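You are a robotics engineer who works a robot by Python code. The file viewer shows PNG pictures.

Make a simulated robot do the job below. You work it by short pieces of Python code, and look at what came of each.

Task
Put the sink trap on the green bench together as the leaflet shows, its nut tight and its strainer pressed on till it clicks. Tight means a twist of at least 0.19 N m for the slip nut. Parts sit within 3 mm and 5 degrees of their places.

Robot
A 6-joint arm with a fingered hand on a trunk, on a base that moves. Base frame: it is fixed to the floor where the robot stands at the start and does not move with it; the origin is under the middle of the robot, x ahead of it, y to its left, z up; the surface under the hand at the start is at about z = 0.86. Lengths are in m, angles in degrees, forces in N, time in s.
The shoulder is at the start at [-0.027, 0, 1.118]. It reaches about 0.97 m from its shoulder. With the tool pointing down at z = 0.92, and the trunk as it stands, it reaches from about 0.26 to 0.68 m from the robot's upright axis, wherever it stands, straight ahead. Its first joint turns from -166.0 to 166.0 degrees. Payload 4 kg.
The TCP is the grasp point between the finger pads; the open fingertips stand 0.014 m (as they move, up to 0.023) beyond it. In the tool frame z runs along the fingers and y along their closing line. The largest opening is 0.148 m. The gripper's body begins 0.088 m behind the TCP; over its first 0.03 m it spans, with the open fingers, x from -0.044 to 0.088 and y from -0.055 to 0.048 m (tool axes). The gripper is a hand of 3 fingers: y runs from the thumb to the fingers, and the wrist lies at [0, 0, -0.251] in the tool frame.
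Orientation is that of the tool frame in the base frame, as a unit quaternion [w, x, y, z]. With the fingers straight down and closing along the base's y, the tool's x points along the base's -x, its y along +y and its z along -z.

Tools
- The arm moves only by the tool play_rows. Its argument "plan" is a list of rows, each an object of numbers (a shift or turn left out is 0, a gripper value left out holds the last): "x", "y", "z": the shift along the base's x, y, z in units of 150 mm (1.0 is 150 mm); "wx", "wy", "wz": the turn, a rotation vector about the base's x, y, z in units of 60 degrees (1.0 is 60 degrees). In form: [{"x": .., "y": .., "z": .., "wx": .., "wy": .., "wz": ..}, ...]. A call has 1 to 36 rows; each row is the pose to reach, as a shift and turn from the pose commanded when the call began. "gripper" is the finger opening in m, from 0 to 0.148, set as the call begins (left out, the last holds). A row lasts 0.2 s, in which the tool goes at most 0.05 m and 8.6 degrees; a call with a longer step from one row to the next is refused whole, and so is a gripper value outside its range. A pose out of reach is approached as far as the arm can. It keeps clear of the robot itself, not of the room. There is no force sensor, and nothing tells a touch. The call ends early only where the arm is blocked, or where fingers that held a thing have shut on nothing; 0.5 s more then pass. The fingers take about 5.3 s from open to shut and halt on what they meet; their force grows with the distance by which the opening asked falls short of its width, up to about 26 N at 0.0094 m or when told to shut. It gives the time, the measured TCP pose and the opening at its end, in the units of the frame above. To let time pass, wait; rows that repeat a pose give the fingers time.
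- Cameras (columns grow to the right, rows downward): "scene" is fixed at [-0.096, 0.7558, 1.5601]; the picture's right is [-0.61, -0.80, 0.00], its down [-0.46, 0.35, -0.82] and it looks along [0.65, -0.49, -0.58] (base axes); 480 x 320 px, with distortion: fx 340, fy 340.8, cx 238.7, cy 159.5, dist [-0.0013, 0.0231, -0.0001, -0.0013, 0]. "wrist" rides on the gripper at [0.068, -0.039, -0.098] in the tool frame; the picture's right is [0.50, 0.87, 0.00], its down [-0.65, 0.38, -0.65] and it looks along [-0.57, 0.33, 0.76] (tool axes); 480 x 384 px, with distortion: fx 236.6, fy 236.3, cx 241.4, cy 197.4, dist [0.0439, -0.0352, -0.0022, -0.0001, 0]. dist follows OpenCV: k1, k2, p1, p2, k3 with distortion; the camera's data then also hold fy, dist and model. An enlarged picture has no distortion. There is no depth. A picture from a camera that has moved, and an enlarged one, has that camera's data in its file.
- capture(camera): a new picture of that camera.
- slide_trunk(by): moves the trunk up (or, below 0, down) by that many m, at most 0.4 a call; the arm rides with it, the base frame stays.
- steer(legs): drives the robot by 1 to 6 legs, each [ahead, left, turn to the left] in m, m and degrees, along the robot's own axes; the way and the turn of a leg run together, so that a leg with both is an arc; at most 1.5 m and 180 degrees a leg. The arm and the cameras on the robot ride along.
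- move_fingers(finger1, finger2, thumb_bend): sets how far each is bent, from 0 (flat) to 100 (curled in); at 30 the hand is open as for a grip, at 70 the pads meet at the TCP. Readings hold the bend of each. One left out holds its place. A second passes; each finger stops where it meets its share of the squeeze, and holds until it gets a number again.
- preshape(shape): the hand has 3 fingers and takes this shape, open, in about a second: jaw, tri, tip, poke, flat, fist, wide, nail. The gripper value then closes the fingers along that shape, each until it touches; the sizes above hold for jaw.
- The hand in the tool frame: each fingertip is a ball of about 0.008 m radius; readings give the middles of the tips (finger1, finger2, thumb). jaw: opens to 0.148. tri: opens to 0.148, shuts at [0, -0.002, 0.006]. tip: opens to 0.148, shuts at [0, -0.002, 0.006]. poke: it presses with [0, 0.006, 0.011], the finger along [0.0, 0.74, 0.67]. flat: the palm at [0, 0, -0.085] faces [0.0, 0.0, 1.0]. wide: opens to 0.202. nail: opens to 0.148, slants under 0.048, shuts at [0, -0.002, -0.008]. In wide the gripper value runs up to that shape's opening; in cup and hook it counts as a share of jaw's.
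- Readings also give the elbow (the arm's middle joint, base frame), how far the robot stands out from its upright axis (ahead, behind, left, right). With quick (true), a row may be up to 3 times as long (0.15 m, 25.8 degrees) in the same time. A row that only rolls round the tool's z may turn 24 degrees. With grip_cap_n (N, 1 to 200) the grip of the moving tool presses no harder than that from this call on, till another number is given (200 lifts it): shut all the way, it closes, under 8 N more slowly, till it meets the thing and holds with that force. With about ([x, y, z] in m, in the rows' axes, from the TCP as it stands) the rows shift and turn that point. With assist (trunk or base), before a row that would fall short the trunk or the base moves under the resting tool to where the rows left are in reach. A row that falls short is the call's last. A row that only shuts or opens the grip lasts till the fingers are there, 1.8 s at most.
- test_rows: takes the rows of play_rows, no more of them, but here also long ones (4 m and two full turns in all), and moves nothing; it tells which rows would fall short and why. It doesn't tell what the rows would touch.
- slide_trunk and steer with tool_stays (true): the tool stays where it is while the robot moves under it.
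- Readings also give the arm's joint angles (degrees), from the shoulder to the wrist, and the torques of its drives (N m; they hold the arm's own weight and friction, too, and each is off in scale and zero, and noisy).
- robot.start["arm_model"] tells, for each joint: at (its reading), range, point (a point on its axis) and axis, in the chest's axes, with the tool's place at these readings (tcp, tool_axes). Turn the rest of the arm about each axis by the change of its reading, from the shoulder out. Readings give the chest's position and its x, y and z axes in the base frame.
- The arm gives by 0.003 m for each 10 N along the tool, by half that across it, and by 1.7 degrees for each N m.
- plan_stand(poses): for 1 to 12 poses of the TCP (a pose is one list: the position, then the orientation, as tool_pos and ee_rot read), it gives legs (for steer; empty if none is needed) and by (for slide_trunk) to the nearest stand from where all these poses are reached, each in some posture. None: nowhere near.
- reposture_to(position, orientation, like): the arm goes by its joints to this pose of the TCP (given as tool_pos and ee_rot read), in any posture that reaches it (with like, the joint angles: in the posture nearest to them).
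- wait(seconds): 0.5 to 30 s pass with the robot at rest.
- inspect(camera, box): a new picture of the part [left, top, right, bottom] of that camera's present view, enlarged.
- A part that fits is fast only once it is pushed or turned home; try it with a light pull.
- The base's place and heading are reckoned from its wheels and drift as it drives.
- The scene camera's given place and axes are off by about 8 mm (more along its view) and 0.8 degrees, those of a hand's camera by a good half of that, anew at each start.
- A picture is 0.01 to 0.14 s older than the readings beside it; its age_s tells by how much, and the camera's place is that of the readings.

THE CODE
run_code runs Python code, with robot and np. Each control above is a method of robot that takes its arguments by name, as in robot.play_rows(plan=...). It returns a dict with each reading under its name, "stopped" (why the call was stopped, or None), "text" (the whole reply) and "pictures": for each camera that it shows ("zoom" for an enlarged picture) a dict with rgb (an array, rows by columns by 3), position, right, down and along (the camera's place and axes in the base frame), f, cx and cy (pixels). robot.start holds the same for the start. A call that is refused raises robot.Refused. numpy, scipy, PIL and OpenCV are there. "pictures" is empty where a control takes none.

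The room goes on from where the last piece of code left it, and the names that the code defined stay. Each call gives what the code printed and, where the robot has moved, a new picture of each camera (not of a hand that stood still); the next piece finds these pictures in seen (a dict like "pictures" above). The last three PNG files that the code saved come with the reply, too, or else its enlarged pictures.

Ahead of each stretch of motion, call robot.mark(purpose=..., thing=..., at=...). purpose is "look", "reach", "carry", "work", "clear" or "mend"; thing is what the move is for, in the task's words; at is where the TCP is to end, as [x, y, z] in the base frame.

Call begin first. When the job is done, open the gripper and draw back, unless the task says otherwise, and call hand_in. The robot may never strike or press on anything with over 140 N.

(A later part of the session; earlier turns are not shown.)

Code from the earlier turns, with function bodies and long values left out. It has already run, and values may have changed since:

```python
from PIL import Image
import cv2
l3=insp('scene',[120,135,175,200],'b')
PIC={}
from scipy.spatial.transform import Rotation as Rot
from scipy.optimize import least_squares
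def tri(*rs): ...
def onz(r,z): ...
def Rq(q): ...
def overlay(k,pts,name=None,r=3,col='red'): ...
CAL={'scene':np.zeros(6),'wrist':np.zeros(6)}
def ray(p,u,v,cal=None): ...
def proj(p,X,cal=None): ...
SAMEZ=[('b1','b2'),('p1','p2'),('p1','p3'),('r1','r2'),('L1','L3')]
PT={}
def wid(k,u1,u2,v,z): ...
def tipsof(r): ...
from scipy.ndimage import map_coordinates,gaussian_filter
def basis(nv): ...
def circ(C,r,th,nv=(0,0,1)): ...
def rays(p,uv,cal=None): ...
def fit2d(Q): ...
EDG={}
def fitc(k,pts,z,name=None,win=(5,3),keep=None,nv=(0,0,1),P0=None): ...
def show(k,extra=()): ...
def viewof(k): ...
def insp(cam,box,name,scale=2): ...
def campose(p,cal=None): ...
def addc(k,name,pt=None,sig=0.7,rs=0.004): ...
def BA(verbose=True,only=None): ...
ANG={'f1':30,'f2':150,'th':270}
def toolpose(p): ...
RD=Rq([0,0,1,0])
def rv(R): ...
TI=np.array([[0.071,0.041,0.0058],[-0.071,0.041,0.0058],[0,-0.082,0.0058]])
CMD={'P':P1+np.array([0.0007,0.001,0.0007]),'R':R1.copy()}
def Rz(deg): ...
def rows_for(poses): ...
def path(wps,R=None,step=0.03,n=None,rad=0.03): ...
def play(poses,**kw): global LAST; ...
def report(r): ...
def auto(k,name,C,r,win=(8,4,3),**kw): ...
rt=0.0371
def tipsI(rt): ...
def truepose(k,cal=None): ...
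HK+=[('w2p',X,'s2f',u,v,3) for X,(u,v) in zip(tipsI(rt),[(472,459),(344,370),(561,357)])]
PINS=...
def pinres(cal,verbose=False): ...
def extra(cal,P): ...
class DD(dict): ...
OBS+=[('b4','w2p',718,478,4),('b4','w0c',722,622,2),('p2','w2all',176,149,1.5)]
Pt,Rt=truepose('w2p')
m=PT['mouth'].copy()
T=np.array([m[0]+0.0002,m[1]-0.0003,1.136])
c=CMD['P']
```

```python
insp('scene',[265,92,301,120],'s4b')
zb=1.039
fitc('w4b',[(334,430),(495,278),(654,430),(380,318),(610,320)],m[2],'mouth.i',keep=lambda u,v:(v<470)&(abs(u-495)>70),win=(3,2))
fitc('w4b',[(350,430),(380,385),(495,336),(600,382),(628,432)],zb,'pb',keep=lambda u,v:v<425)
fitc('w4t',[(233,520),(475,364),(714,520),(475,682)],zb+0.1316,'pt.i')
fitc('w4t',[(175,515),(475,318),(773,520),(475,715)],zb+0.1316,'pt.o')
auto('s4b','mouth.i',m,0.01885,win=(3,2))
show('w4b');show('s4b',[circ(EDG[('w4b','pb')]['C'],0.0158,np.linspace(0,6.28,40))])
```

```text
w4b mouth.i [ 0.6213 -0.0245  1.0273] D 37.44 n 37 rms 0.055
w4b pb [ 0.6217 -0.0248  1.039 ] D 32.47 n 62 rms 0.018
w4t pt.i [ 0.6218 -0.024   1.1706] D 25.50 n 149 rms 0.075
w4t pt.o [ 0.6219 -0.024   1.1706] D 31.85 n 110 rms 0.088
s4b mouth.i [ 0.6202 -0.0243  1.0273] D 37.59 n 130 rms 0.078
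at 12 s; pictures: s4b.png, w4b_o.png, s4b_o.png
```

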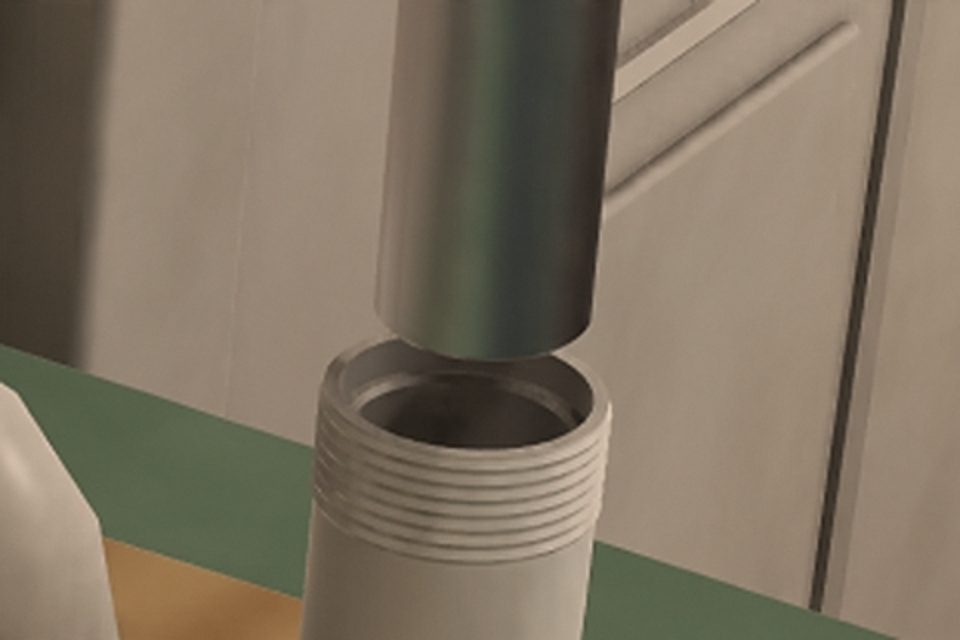

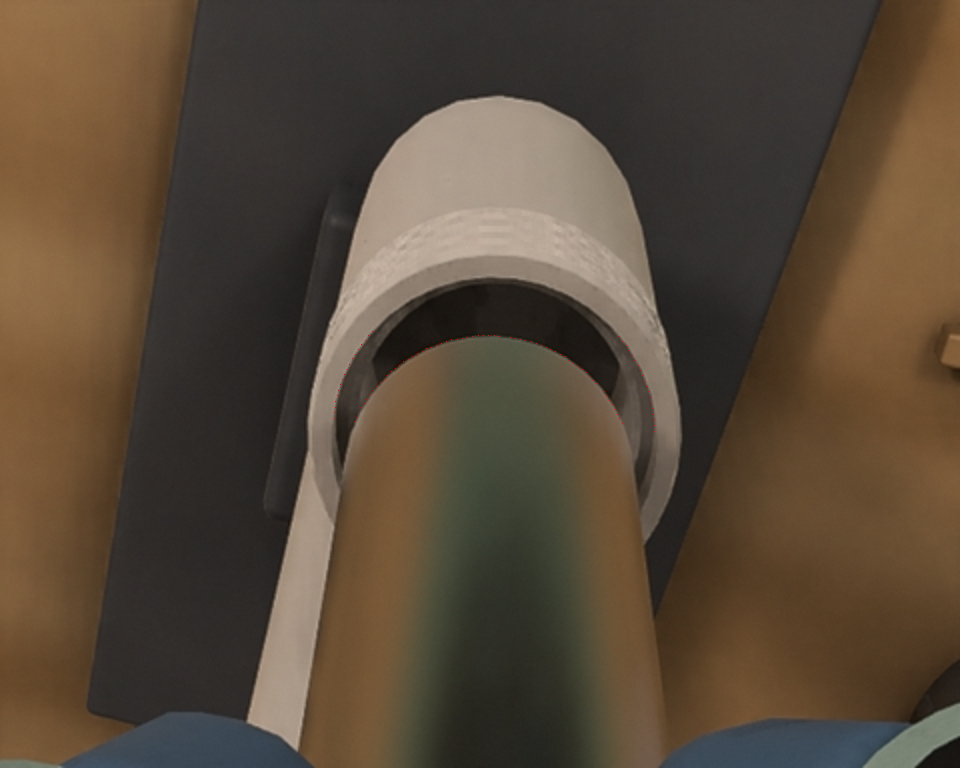

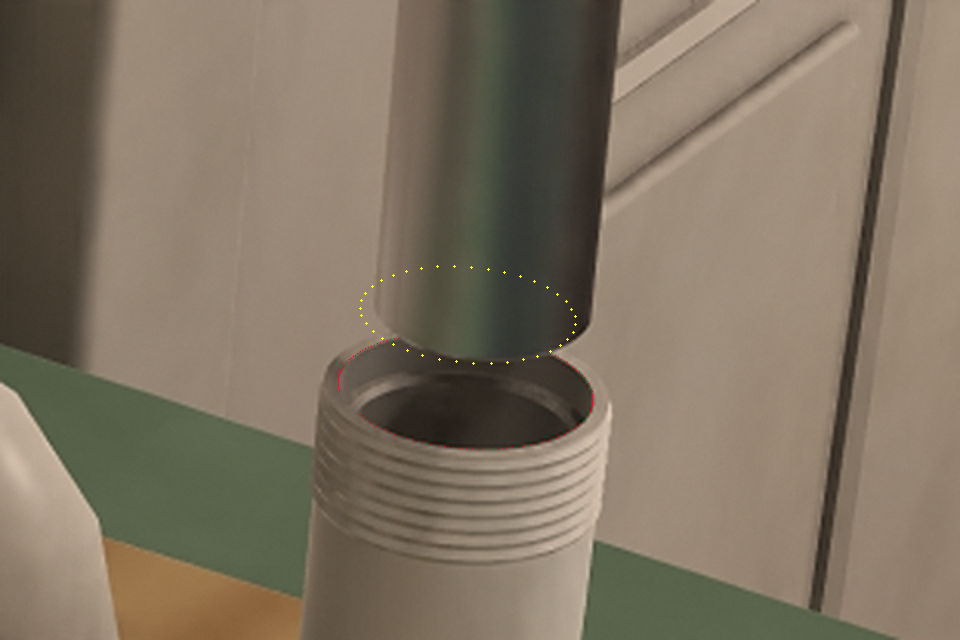

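```python
def sil(k,C,r,zs,win=0.002,sides=(-1,1),verbose=True):
    """sideways offset (along the picture's level right) of an upright cylinder's outline from the axis through C"""
    p=PIC[k];s=p['scale'];img=np.stack([gaussian_filter(p['rgb'][...,i].astype(float),0.7) for i in range(3)])
    o,M=campose(p);h=np.r_[np.asarray(C)[:2]-o[:2],0];D=np.linalg.norm(h);h/=D;lat=np.cross(h,[0,0,1]);al=np.arcsin(r/D)
    out=[]
    for sd in sides:
        nr=sd*lat*np.cos(al)-h*np.sin(al);ss=np.linspace(-win,win,161);g=0
        for z in zs:
            X=np.array([C[0],C[1],z])+np.outer(r+ss,nr);G=(proj(p,X)+0.5)/s-0.5
            I=np.stack([map_coordinates(img[i],[G[:,1],G[:,0]],order=3,mode='nearest') for i in range(3)]);g=g+np.gradient(I,axis=1)
        g=np.linalg.norm(g,axis=0);out.append(ss[g.argmax()])
    off=(out[1]-out[0])/2/np.cos(al) if len(out)==2 else out[0]*sides[0]
    if verbose: print(k,'z %.3f'%np.mean(zs),'off %.2f'%(off*1000),'D %.2f'%(2000*r+1000*sum(out)),'lat',lat[:2])
    return off,lat[:2]
L=np.linspace
a1,l1=sil('s4b',m,0.0158,L(1.041,1.047,8));a1t,_=sil('s4b',m,0.0158,L(1.08,1.086,8));b1,_=sil('s4b',m,0.0212,L(0.995,1.005,8));sil('s4b',m,0.0217,L(1.015,1.026,12))
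mw=EDG[('w4b','mouth.i')]['C']
a2,l2=sil('w4b',mw,0.0158,L(1.048,1.053,8));sil('w4b',mw,0.0158,L(1.075,1.08,8));sil('w4t',mw,0.0158,L(1.16,1.168,8));b2,_=sil('w4b',mw,0.0217,L(1.024,1.027,6),win=0.0015);sil('w4b',mw,0.0212,L(0.98,1.0,6),win=0.0015)
e=np.linalg.solve([l1,l2],[a1-b1,a2-b2]);print('pipe-mouth',e*1000)
```

```text
s4b z 1.044 off 0.80 D 31.80 lat [-0.7354 -0.6777]
s4b z 1.083 off 0.25 D 31.70 lat [-0.7354 -0.6777]
s4b z 1.000 off -0.29 D 42.32 lat [-0.7354 -0.6777]
s4b z 1.020 off -0.18 D 43.20 lat [-0.7354 -0.6777]
w4b z 1.050 off 0.43 D 32.20 lat [ 0.4806 -0.8769]
w4b z 1.078 off 0.29 D 32.02 lat [ 0.4806 -0.8769]
w4t z 1.164 off -0.15 D 31.70 lat [ 0.4806 -0.8769]
w4b z 1.025 off 0.03 D 43.49 lat [ 0.4806 -0.8769]
w4b z 0.990 off 0.02 D 42.40 lat [ 0.4806 -0.8769]
pipe-mouth [-0.7004 -0.8449]
at 12 s; pictures: none, as the robot has not moved
```

```python
Rp=Rot.from_rotvec([0.0092,-0.0085,0]).as_matrix()@RD
T=CMD['P']+[-0.00013,-0.00006,-0.0135]
play(path([T],R=Rp,n=3))
insp('wrist',[190,50,290,150],'w5b');insp('scene',[265,92,301,120],'s5b')
a1,l1=sil('s5b',m,0.0158,L(1.036,1.042,8));sil('s5b',m,0.0158,L(1.08,1.086,8));b1,_=sil('s5b',m,0.0217,L(1.015,1.026,12))
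a2,l2=sil('w5b',mw,0.0158,L(1.04,1.048,8));sil('w5b',mw,0.0158,L(1.07,1.075,8));b2,_=sil('w5b',mw,0.0217,L(1.024,1.027,6),win=0.0015)
e=np.linalg.solve([l1,l2],[a1-b1,a2-b2]);print('pipe-mouth',e*1000)
```

```text
t 13.0  cmd [ 0.6201 -0.0248  1.1225] read-cmd [ 0.3 -1.9  0.3] cam-cmd [ 1.  -0.9  0.2] rot [-0.12  0.16 -0.17]
  grip 0.0277 [64.0, 63.0, 63.0] [[0.0181, 0.0107, 0.0049], [-0.0189, 0.0109, 0.0056], [0.0005, -0.0203, 0.0056]] 
  q [-11.8, 5.4, 0.0, 99.6, -1.4, 66.8, -77.8] tau [0.26, -13.16, -0.15, -8.25, 0.02, -0.12, 0.06]
s5b z 1.039 off -0.39 D 31.83 lat [-0.7354 -0.6777]
s5b z 1.083 off -0.69 D 31.73 lat [-0.7354 -0.6777]
s5b z 1.020 off -0.18 D 43.20 lat [-0.7354 -0.6777]
w5b z 1.044 off 0.60 D 32.02 lat [ 0.4887 -0.8725]
w5b z 1.073 off 0.51 D 31.90 lat [ 0.4887 -0.8725]
w5b z 1.025 off 0.54 D 43.77 lat [ 0.4887 -0.8725]
pipe-mouth [0.2283 0.0658]
at 13 s; pictures: scene, wrist, w5b.png, s5b.png
```

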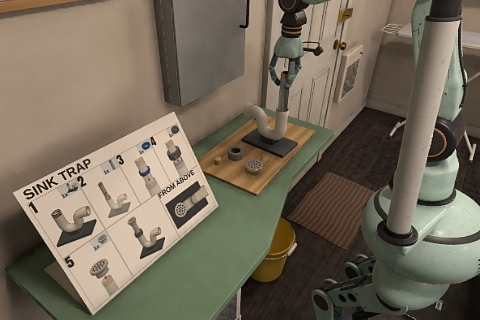

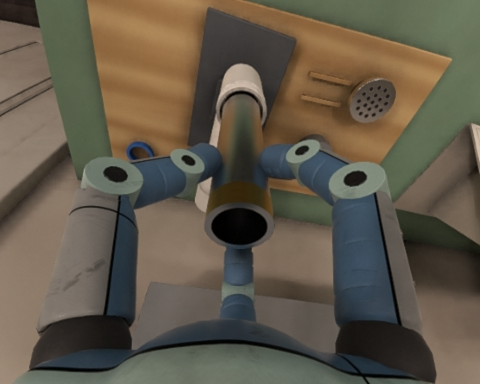

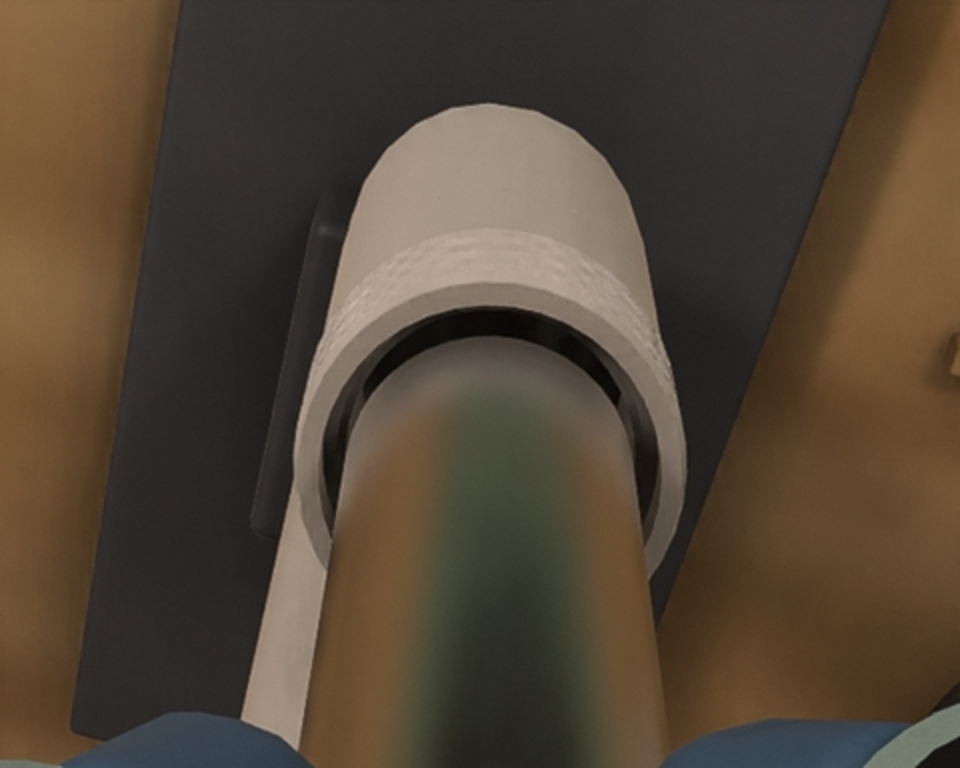

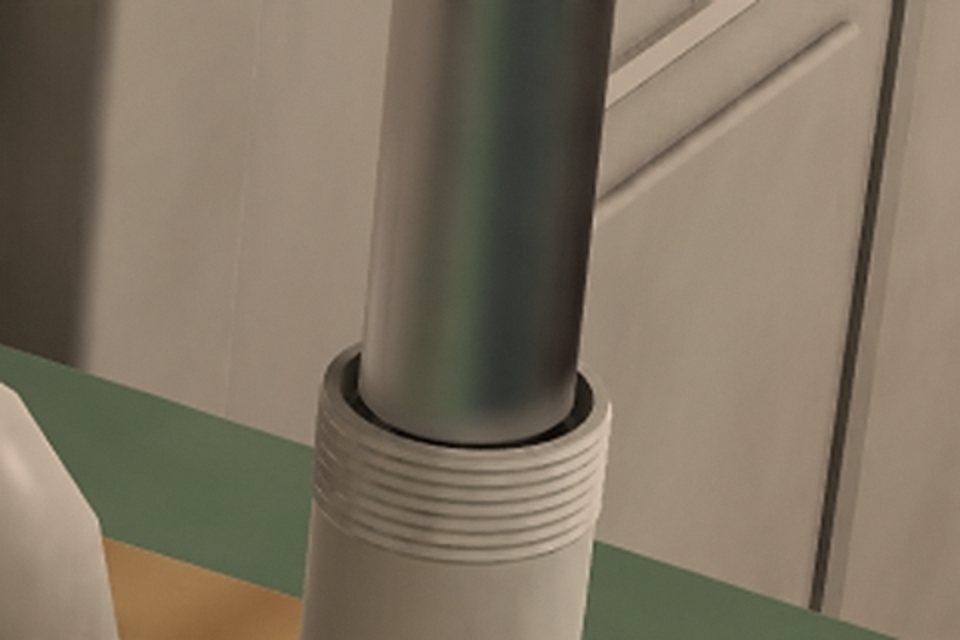

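```python
def intool(k,C):
    P,R=truepose(k);return (R.T@(C-P)*1000).round(2)
def fitD(k,name,C,D,**kw):
    """circle of known diameter: gives its centre in 3D"""
    C1,r1=auto(k,name,C,D/2,**kw);o=campose(PIC[k])[0];C2=o+(C1-o)*D/2/r1
    print('   ->',C2,'tool',intool(k,C2) if k[0]=='w' else '');return C2
ptool=intool('w4t',fitD('w4t','pt.i',EDG[('w4t','pt.i')]['C'],0.0255))/1000
def pipetop(k,guess=None):
    insp('wrist',[180,155,300,275],k);P,R=truepose(k)
    return fitD(k,'pt.i',P+R@ptool if guess is None else guess,0.0255,win=(20,8,3))
T=CMD['P']+[-0.0001,0,-0.012]
play(path([T],n=5))
pipetop('w6t');insp('scene',[255,60,315,122],'s6')
```

```text
w4t pt.i [ 0.6219 -0.0239  1.1706] D 25.40 n 178 rms 0.087
   -> [ 0.6222 -0.0238  1.1703] tool [ -1.16   1.49 -33.01]
t 14.3  cmd [ 0.62   -0.0248  1.1105] read-cmd [ 0.2 -0.5  0.9] cam-cmd [-0.5 -1.8 -0.8] rot [-0.13  0.28 -0.2 ]
  grip 0.0277 [63.0, 63.0, 63.0] [[0.018, 0.0105, 0.0053], [-0.0177, 0.0113, 0.0056], [0.0005, -0.0203, 0.0056]] 
  q [-11.8, 5.8, 0.0, 101.2, -1.5, 64.7, -77.7] tau [0.36, -11.95, -0.22, -7.78, 0.03, -0.04, 0.07]
w6t pt.i [ 0.6199 -0.0256  1.1427] D 25.79 n 174 rms 0.024
   -> [ 0.6191 -0.026   1.1436] tool [  0.29   0.86 -33.84]
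at 14 s; pictures: scene, wrist, w6t.png, s6.png
```

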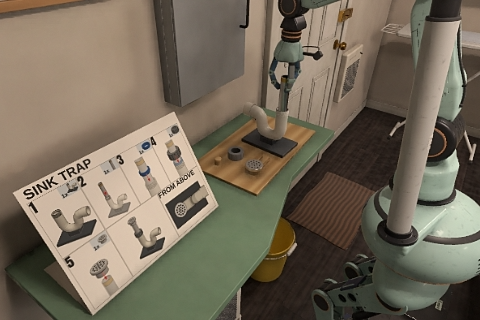

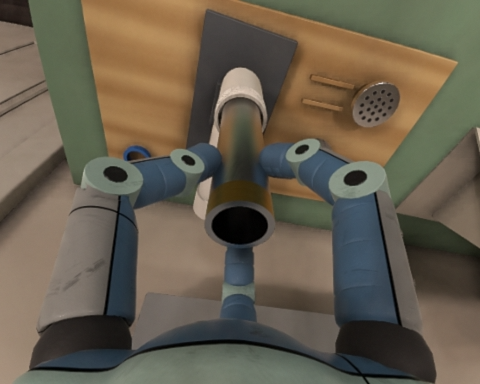

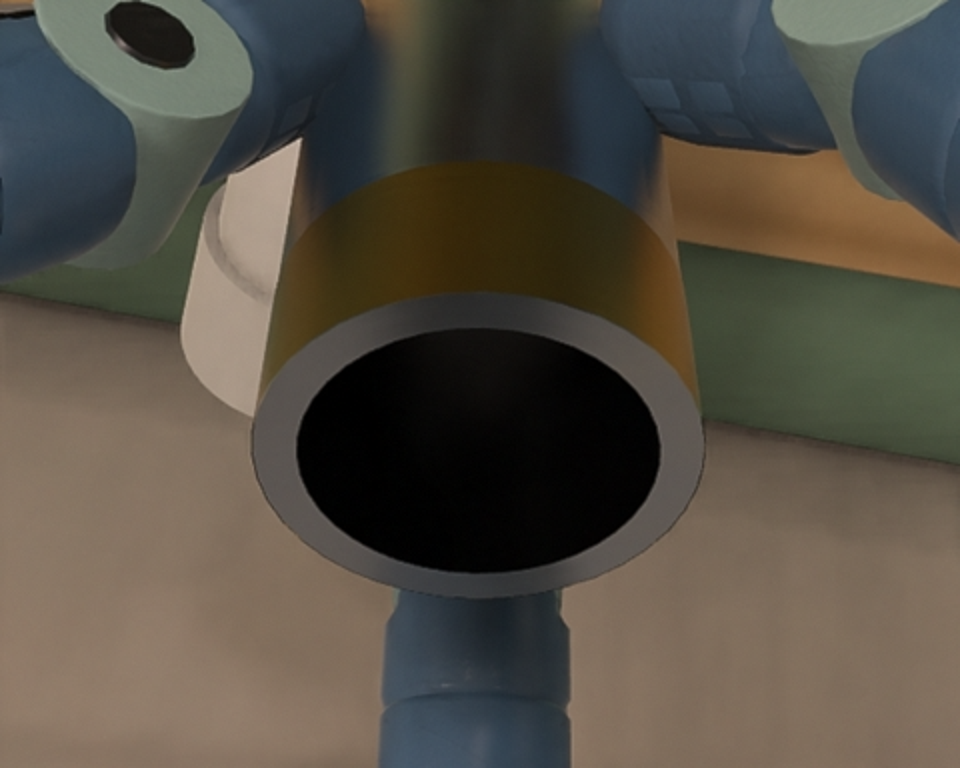

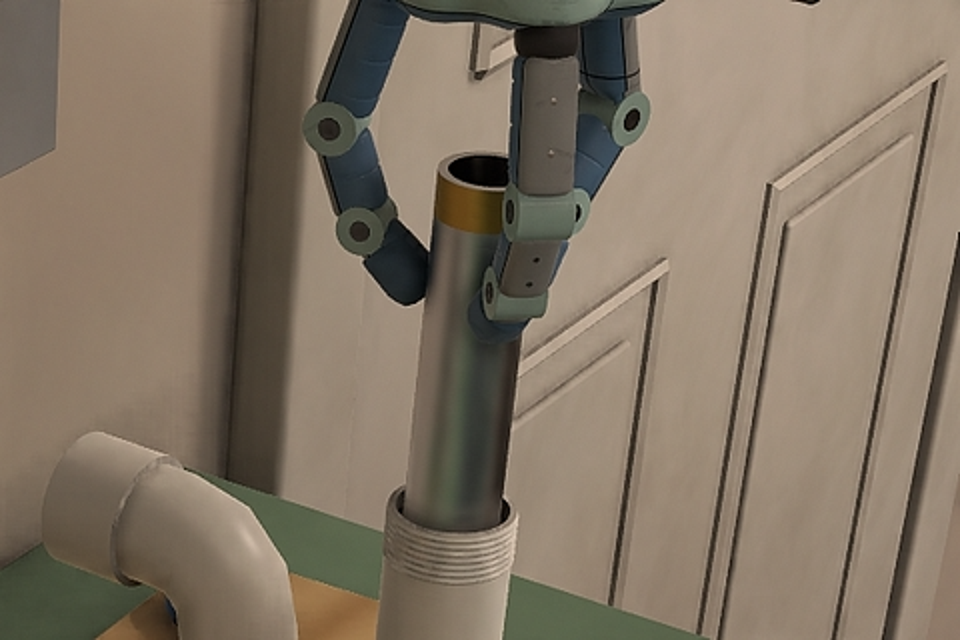

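```python
T=CMD['P']+[0.0001,0.0002,-0.027]
robot.mark(purpose='work',thing='tailpipe',at=T.tolist())
play(path([T],n=8))
pipetop('w7t');insp('scene',[255,66,315,122],'s7')
sil('s7',m,0.0158,L(1.036,1.042,8));sil('s7',m,0.0158,L(1.105,1.112,8),sides=(-1,));sil('s7',m,0.0217,L(1.015,1.026,12))
```

```text
t 16.2  cmd [ 0.6201 -0.0246  1.0835] read-cmd [-0.1 -1.   4.4] cam-cmd [ 0.1 -0.5  3.2] rot [-0.16  0.09 -0.1 ]
  grip 0.0285 [64.0, 63.0, 63.0] [[0.018, 0.0105, 0.0053], [-0.0186, 0.0101, 0.0043], [0.0005, -0.0203, 0.0056]] 
  q [-11.7, 7.2, 0.0, 103.4, -1.5, 61.0, -77.7] tau [-0.63, -7.47, -0.2, -3.89, 0.26, 0.12, 0.03]
w7t pt.i [ 0.6222 -0.0233  1.1198] D 26.26 n 177 rms 0.020
   -> [ 0.6201 -0.0245  1.1218] tool [ -0.24   0.83 -35.1 ]
s7 z 1.039 off -0.68 D 31.95 lat [-0.7354 -0.6777]
s7 z 1.109 off -0.53 D 32.12 lat [-0.7354 -0.6777]
s7 z 1.020 off -0.15 D 43.30 lat [-0.7354 -0.6777]
at 16 s; pictures: scene, wrist, w7t.png, s7.png
```

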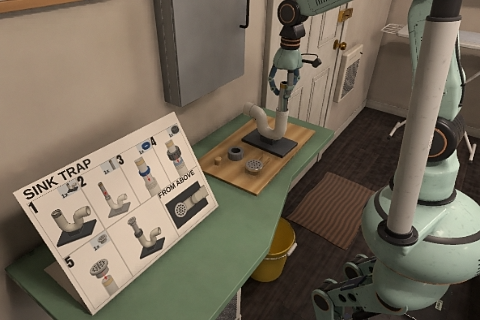

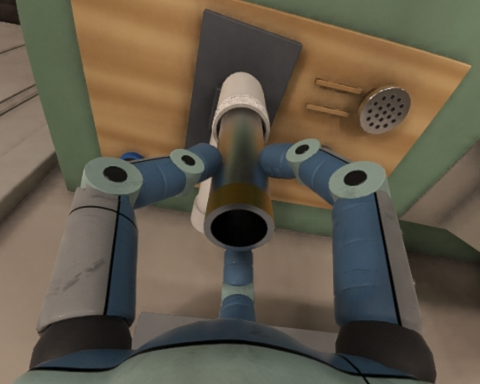

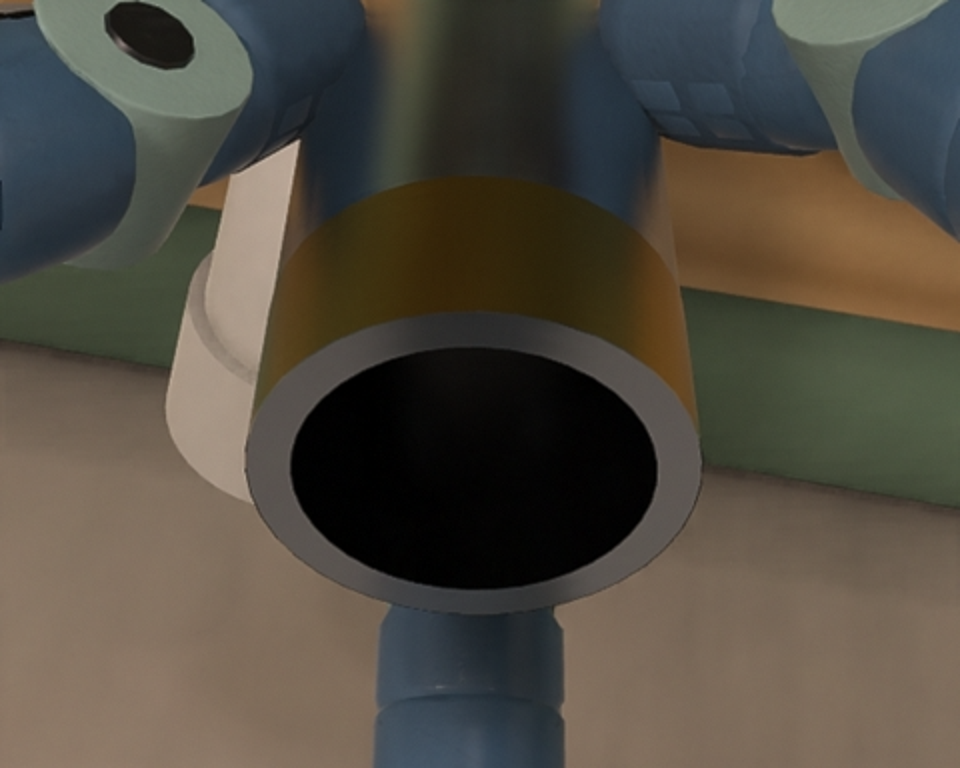

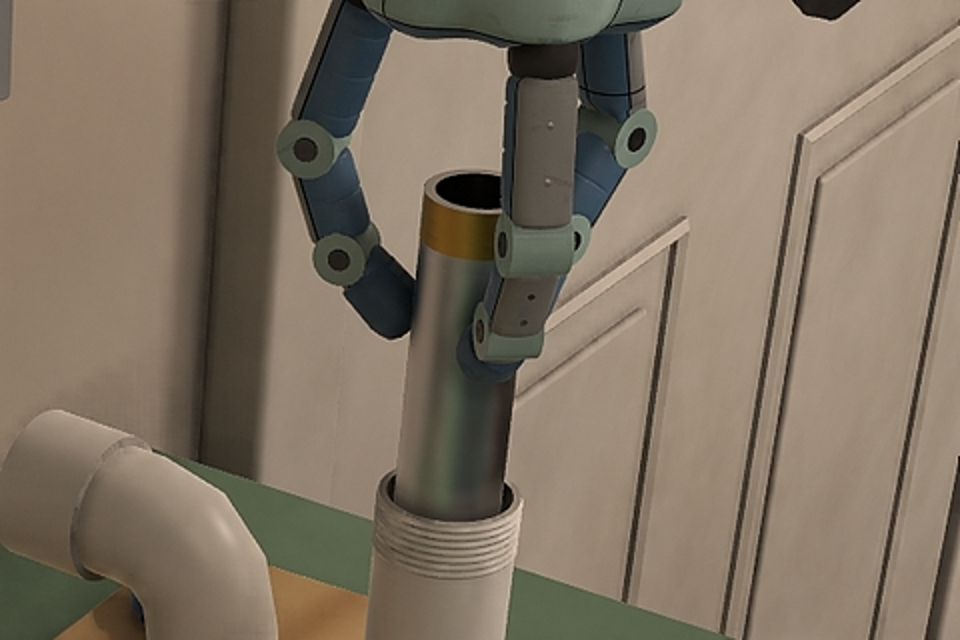

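```python
for rb in [0.0164,0.0168]:
    so=least_squares(lambda x:[np.linalg.norm(onz(ray('w1m',*uv),x[0])[:2]-m[:2])-rb for uv in [(380,445),(420,487),(470,519)]],[0.99],x_scale=1e-3);print(rb,so.x,so.fun)
# rectify leaflet
ex=PT['L1']-PT['L3'];Wd=np.linalg.norm(ex);ex/=Wd;ey=PT['L2']-PT['L1'];Hd=np.linalg.norm(ey);ey/=Hd;print(Wd,Hd,ex@ey)
def rect(p,x0,x1,y0,y1,name,ppm=5000):
    p['cam']='scene';p['scale']=1
    xs,ys=np.meshgrid(np.arange(x0,x1,1/ppm),np.arange(y0,y1,1/ppm));X=PT['L3']+xs[...,None]*ex+ys[...,None]*ey
    uv=proj(p,X).astype(np.float32);Image.fromarray(cv2.remap(p['rgb'],uv[...,0],uv[...,1],cv2.INTER_CUBIC)).save(name)
rect(l3,0.21,0.41,0.03,0.17,'leaf34.png')
lf=insp('scene',[115,205,180,270],'lf');rect(lf,0.11,0.27,0.16,0.295,'leaff.png')
l5=insp('scene',[70,230,135,305],'l5');rect(l5,0.0,0.13,0.16,0.295,'leaf5.png')
import os
for f_ in ['leaf34.png','leaff.png','leaf5.png']: Image.open(f_).copy().save(f_)
```

```text
0.0164 [0.9886] [ 0.0001 -0.0003  0.0001]
0.0168 [0.987] [ 0.0001 -0.0002  0.0001]
0.4176737246116181 0.2998506934868287 0.0032709661693660014
at 16 s; pictures: leaf34.png, leaff.png, leaf5.png
```

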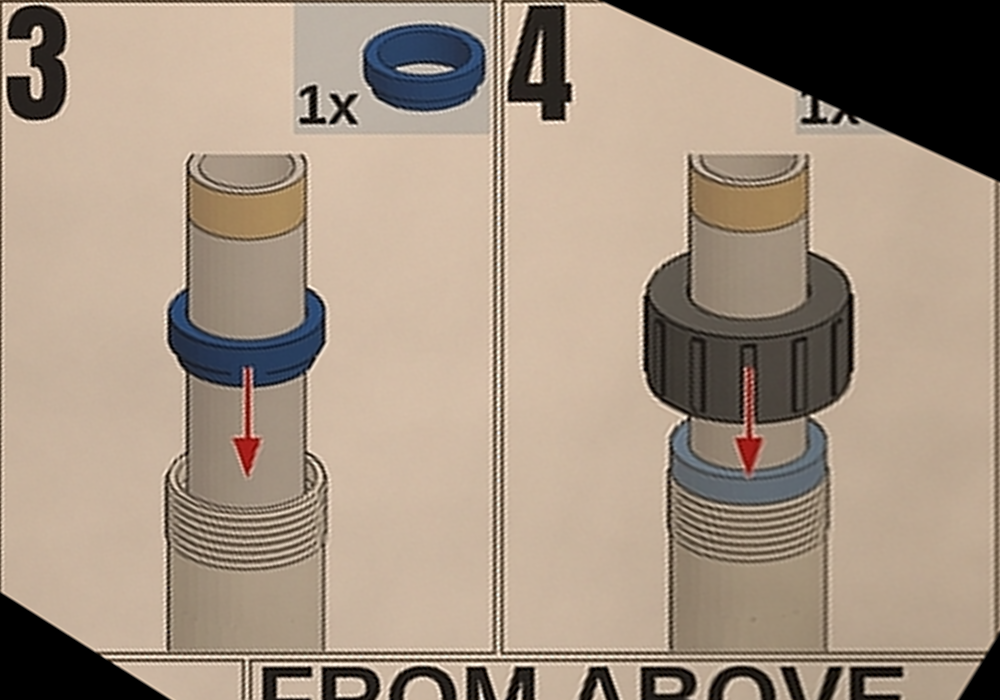

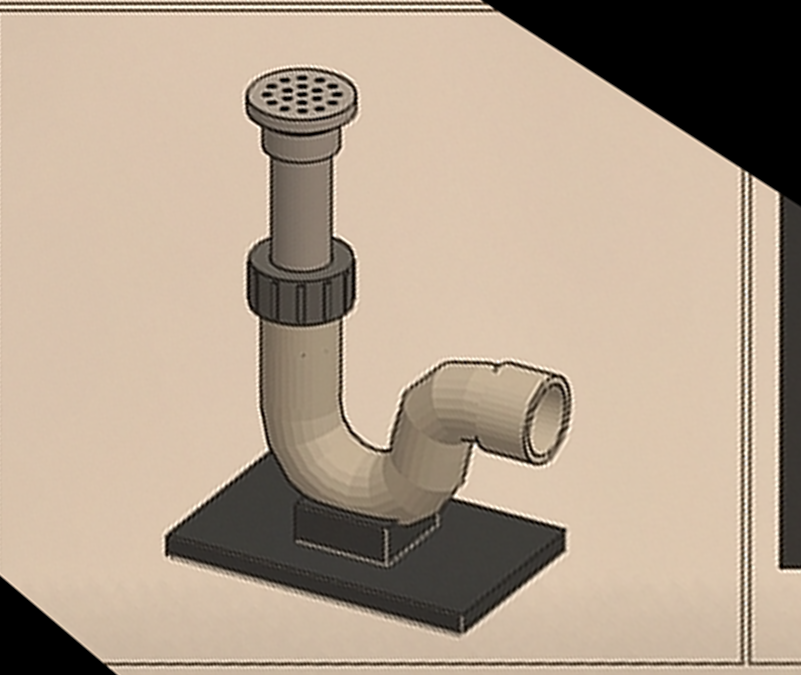

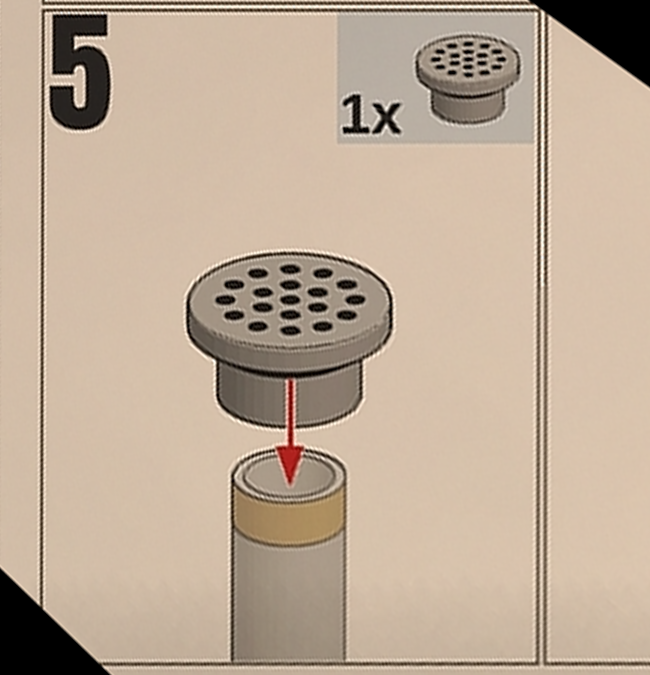

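```python
Pt,Rt=truepose('w2p');Wc=Pt+[0,0,0.251];axv=np.array([-0.566,0.824,0.08])
print(tri(ray('s2',449,91),(Wc,axv/np.linalg.norm(axv))),Wc)
X=tri(ray('s2',449,91),(Wc,axv/np.linalg.norm(axv)))[0];print('half width',np.linalg.norm(X-Wc),'radius',np.linalg.norm(onz(ray('s2',395,91),X[2])-X))
wd=PT['c2']-PT['c1'];wd/=np.linalg.norm(wd);wn=np.cross(wd,[0,0,1])
o,d=ray('s0cab',613,139);h=o+d*((PT['c1']-o)@wn)/(d@wn);print('handle',h,onz(ray('s0cab',655,147),h[2]),'corner',PT['c1'])
print('wall behind face',(onz(ray('s0cab',211,539),PT['c2'][2])-PT['c2'])@wn)
Cw,rw=auto('w1w','wash.i',EDG[('w1w','wash.i')]['C']*0+onz(ray('w1w',480,380),0.8845),0.01635,win=(10,4,3))
so=least_squares(lambda x:[np.linalg.norm(onz(ray('w1w',*uv),x[0])[:2]-Cw[:2])-rw for uv in [(395,380),(440,433),(500,464)]],[0.87],x_scale=1e-3);print('washer bottom',so.x,so.fun,'to cabinet face',(PT['c1']-Cw)@wn)
print(robot.test_rows(plan=rows_for([(np.array(P),RD) for P in [[0.62,-0.025,1.16],[0.70,-0.115,1.14],[0.818,-0.11,1.0],[0.818,-0.11,0.887]]]))['text'])
```

```text
(array([0.6499, 0.2361, 1.2915]), [np.float64(1.5), np.float64(1.5)]) [0.6698 0.2085 1.2901]
half width 0.034049732049588645 radius 0.032197985052965984
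handle [0.8216 0.0051 1.2593] [ 0.7924 -0.0045  1.2593] corner [ 0.8304 -0.0255  1.0823]
wall behind face 0.06929830563296693
w1w wash.i [ 0.8169 -0.1071  0.8845] D 32.65 n 167 rms 0.021
washer bottom [0.8736] [-0.      0.0001 -0.0001] to cabinet face 0.03554332753410744
every row is in reach
fingertips at the last pose, as now bent (base frame): [[0.8, -0.1, 0.882], [0.837, -0.101, 0.882], [0.818, -0.13, 0.882]]
at 16 s; pictures: scene, wrist
```

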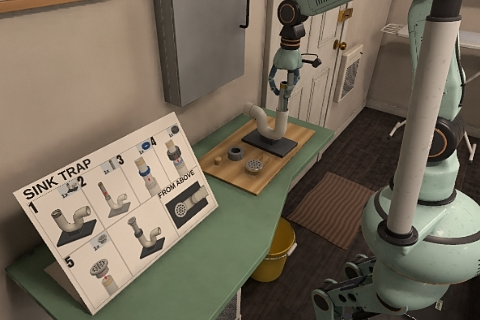

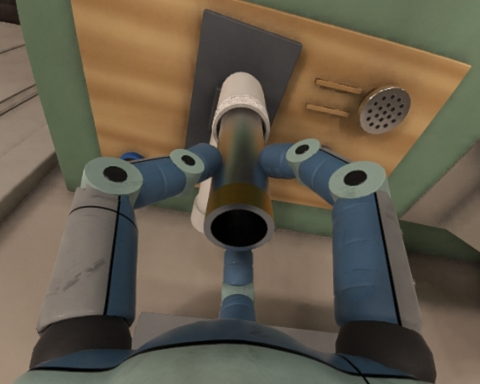

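```python
c=CMD['P'].copy()
robot.mark(purpose='clear',thing='tailpipe',at=[float(c[0]),float(c[1]),1.16])
play([(c,CMD['R'])],gripper=0.044)
T=np.array([0.8175,-0.1075,0.922])
robot.mark(purpose='reach',thing='washer',at=[0.8175,-0.1075,0.887])
play(path([[c[0],c[1],1.175],[0.74,-0.115,1.13],[T[0],T[1]-0.003,0.99],T],R=RD,step=0.04,rad=0.03),gripper=0.06)
insp('wrist',[180,80,300,200],'w8w');insp('scene',[265,68,311,120],'s8')
```

```text
t 17.2  cmd [ 0.6201 -0.0246  1.0835] read-cmd [ 0.2 -1.5 -0.3] cam-cmd [ 0.1 -1.3 -0.3] rot [-0.16  0.22 -0.21]
  grip 0.0452 [59.0, 58.0, 58.0] [[0.026, 0.0146, 0.0049], [-0.0262, 0.0151, 0.0051], [0.0003, -0.03, 0.0067]] 
  q [-11.7, 7.4, 0.0, 103.8, -1.5, 60.6, -77.7] tau [0.23, -12.6, -0.36, -7.64, -0.03, 0.03, -0.02]
t 21.3  cmd [ 0.8175 -0.1075  0.922 ] read-cmd [ 0.1 -0.5  0.8] cam-cmd [-0.2 -0.5  2. ] rot [ 0.13  0.09 -0.1 ]
  grip 0.0609 [54.0, 54.0, 54.0] [[0.0338, 0.0195, 0.0052], [-0.0319, 0.0192, 0.0061], [-0.0001, -0.0384, 0.0057]] 
  q [-0.4, 46.0, 0.0, 64.8, 0.1, 61.2, -89.8] tau [0.56, -21.88, -0.29, -7.72, 0.07, -0.07, 0.06]
at 21 s; pictures: scene, wrist, w8w.png, s8.png
```

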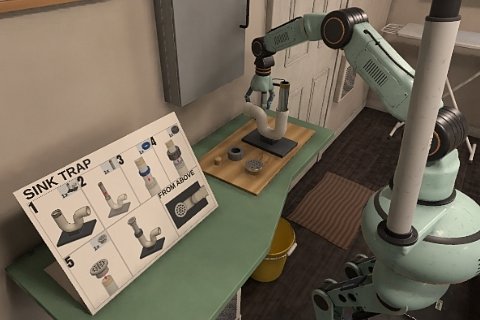

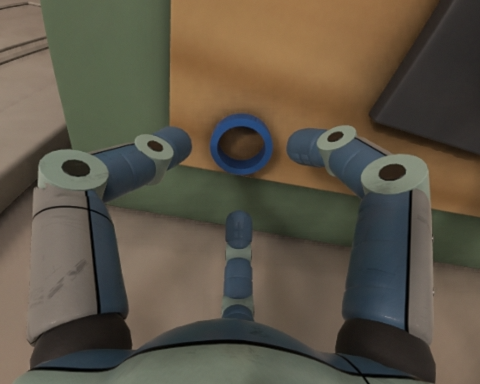

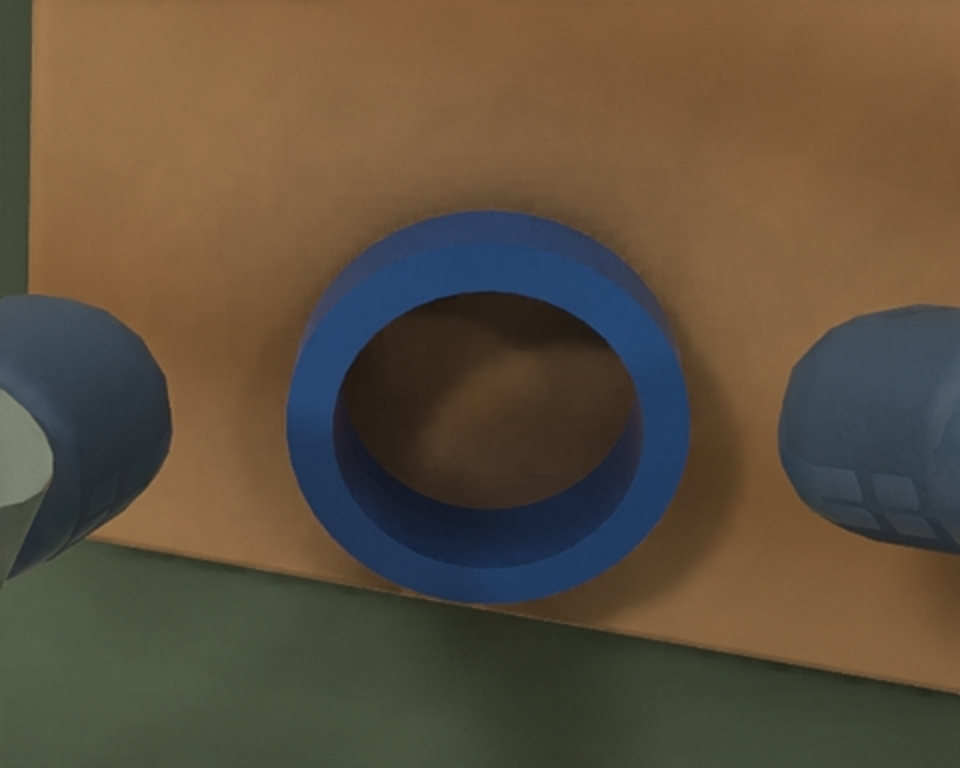

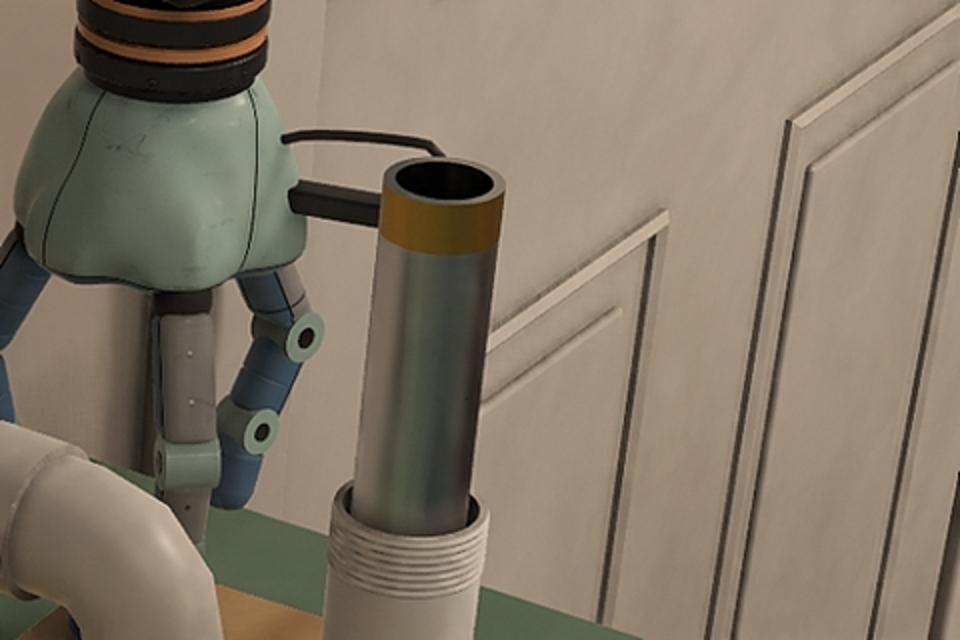

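```python
C1,r1=fitc('w8w',[(333,430),(488,291),(642,430),(488,568)],0.883,'wash.i')
C1o,r1o=fitc('w8w',[(286,425),(488,244),(690,425),(488,604)],0.883,'wash.o',keep=lambda u,v:v>380)
Cw,rw=auto('w1w','wash.i',onz(ray('w1w',480,380),0.883),0.01635,win=(10,4,3));auto('w1w','wash.o',Cw,0.02125,keep=lambda u,v:v>u*0.7+20)
Cx=fitD('w8w','wash.i',C1,0.0328)
so=least_squares(lambda x:[np.linalg.norm(onz(ray('w8w',*uv),x[0])[:2]-Cx[:2])-0.0164 for uv in [(490,509)]],[0.87],x_scale=1e-3);print('washer bottom',so.x)
so=least_squares(lambda x:[np.linalg.norm(onz(ray('w8w',*uv),x[0])[:2]-Cx[:2])-0.0213 for uv in [(490,210)]],[0.87],x_scale=1e-3);print('ring bottom',so.x)
print(toolpose('w8w')[0])
fitc('s8',[(396,178),(446,160),(495,182),(446,200)],1.1218,'ptop.i');sil('s8',m,0.0158,L(1.036,1.042,8));sil('s8',m,0.0158,L(1.111,1.118,8),sides=(1,));sil('s8',m,0.0217,L(1.015,1.026,12))
```

```text
w8w wash.i [ 0.8194 -0.1059  0.883 ] D 33.40 n 179 rms 0.025
w8w wash.o [ 0.8193 -0.1059  0.883 ] D 43.39 n 106 rms 0.028
w1w wash.i [ 0.8178 -0.1074  0.883 ] D 32.76 n 167 rms 0.021
w1w wash.o [ 0.8178 -0.1074  0.883 ] D 42.62 n 99 rms 0.027
w8w wash.i [ 0.8194 -0.1059  0.883 ] D 33.40 n 179 rms 0.025
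   -> [ 0.8181 -0.1066  0.8856] tool [-0.82  1.32 38.34]
washer bottom [0.8732]
ring bottom [0.8774]
[ 0.8173 -0.108   0.924 ]
s8 ptop.i [ 0.6209 -0.0249  1.1218] D 25.51 n 108 rms 0.004
s8 z 1.039 off -0.75 D 31.90 lat [-0.7354 -0.6777]
s8 z 1.115 off -0.27 D 31.33 lat [-0.7354 -0.6777]
s8 z 1.020 off -0.25 D 43.30 lat [-0.7354 -0.6777]
at 21 s; pictures: none, as the robot has not moved
```

```python
T=CMD['P']+[0.0008,0.0013,-0.0356]
robot.mark(purpose='reach',thing='washer',at=T.tolist())
play(path([T],n=5),gripper=0.054)
play([(T,RD)],gripper=0.0,grip_cap_n=10)
insp('wrist',[170,125,310,245],'w9w');P,R=truepose('w9w')
Cx=fitD('w9w','wash.i',P+R@[0,0,0.0027],0.0328,win=(20,8,3))
```

```text
t 22.6  cmd [ 0.8183 -0.1062  0.8864] read-cmd [-0.4  0.1  1.2] cam-cmd [ 0.7 -0.8  1. ] rot [ 0.14  0.08 -0.21]
  grip 0.0531 [56.0, 55.0, 56.0] [[0.0295, 0.0164, 0.0064], [-0.0311, 0.0178, 0.0069], [0.0001, -0.0349, 0.0067]] 
  q [-0.5, 49.0, 0.0, 65.0, 0.1, 58.0, -89.6] tau [0.62, -21.89, -0.31, -7.37, 0.0, -0.12, 0.02]
t 24.1  cmd [ 0.8183 -0.1062  0.8864] read-cmd [-0.4  0.   1.1] cam-cmd [ 0.6 -1.   0.9] rot [ 0.14  0.06 -0.21]
  grip 0.0367 [60.0, 60.0, 61.0] [[0.0244, 0.0128, 0.0051], [-0.0232, 0.0139, 0.0062], [0.0, -0.0237, 0.0064]] 
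  q [-0.5, 49.0, 0.0, 65.1, 0.1, 58.0, -89.6] tau [0.48, -22.25, -0.53, -7.66, -0.01, -0.03, 0.04]
w9w wash.i [ 0.8199 -0.1044  0.8846] D 32.96 n 179 rms 0.030
   -> [ 0.8196 -0.1046  0.8851] tool [-0.62  2.58  2.19]
at 24 s; pictures: scene, wrist, w9w.png
```

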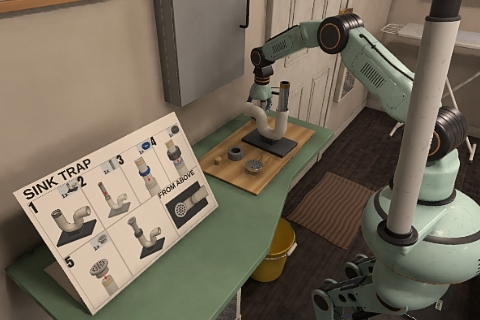

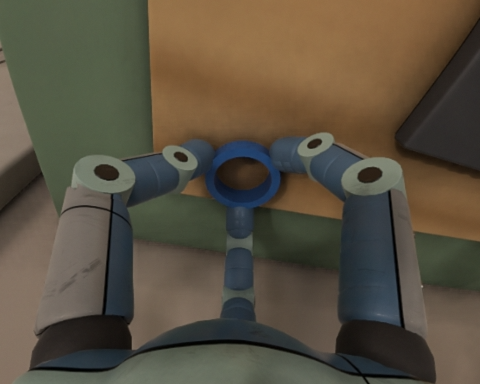

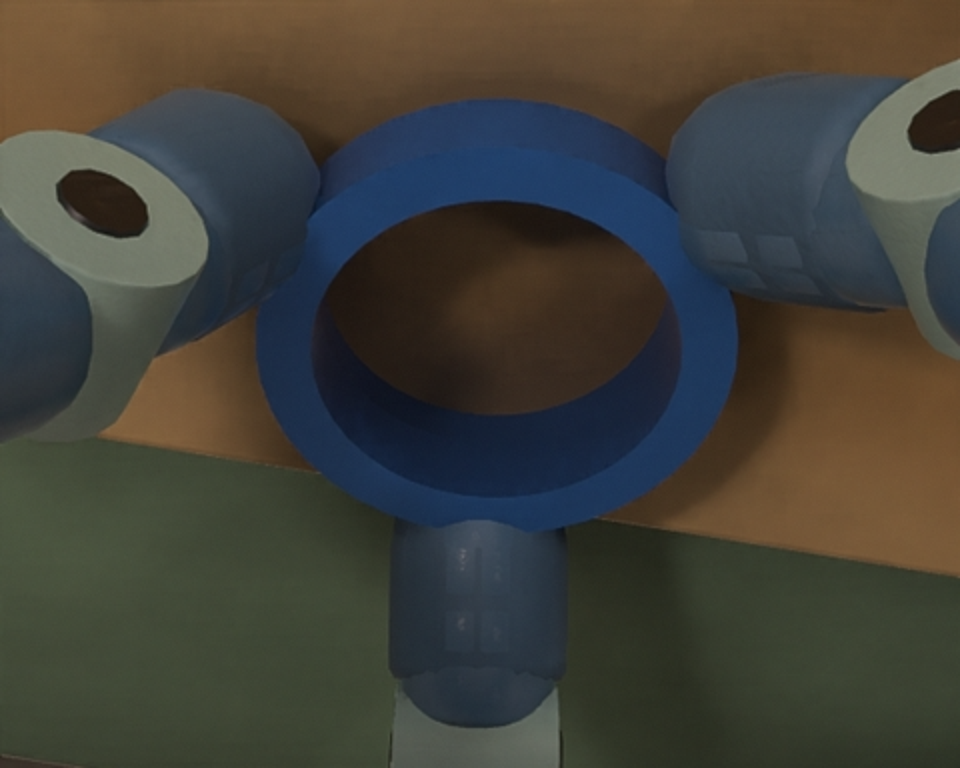

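```python
c=CMD['P'].copy();T=np.array([0.6194,-0.0267,1.143])
robot.mark(purpose='carry',thing='washer',at=[0.6194,-0.0267,1.042])
play(path([[c[0],c[1]-0.002,0.97],[0.73,-0.11,1.15],[T[0],T[1],1.175],T],step=0.04,rad=0.035))
insp('wrist',[170,115,310,235],'w10w');P,R=truepose('w10w')
Cx=fitD('w10w','wash.i',P+R@[-0.0006,0.0026,0.0022],0.0328,win=(20,8,3))
insp('scene',[268,60,308,92],'s10')
```

```text
t 27.9  cmd [ 0.6194 -0.0267  1.143 ] read-cmd [ 1.2  1.4 -0.7] cam-cmd [ 1.2  1.4 -2.1] rot [ 0.12  0.05 -0.13]
  grip 0.037 [60.0, 60.0, 61.0] [[0.0239, 0.014, 0.0047], [-0.0232, 0.0139, 0.0062], [0.0, -0.0237, 0.0064]] 
  q [-11.9, 4.9, 0.0, 97.1, -1.6, 70.2, -77.7] tau [0.62, -12.39, -0.18, -8.24, 0.07, 0.0, 0.0]
w10w wash.i [ 0.6214 -0.0227  1.1387] D 32.85 n 107 rms 0.036
   -> [ 0.6213 -0.0227  1.1389] tool [-0.7   2.63  2.05]
at 28 s; pictures: scene, wrist, w10w.png, s10.png
```

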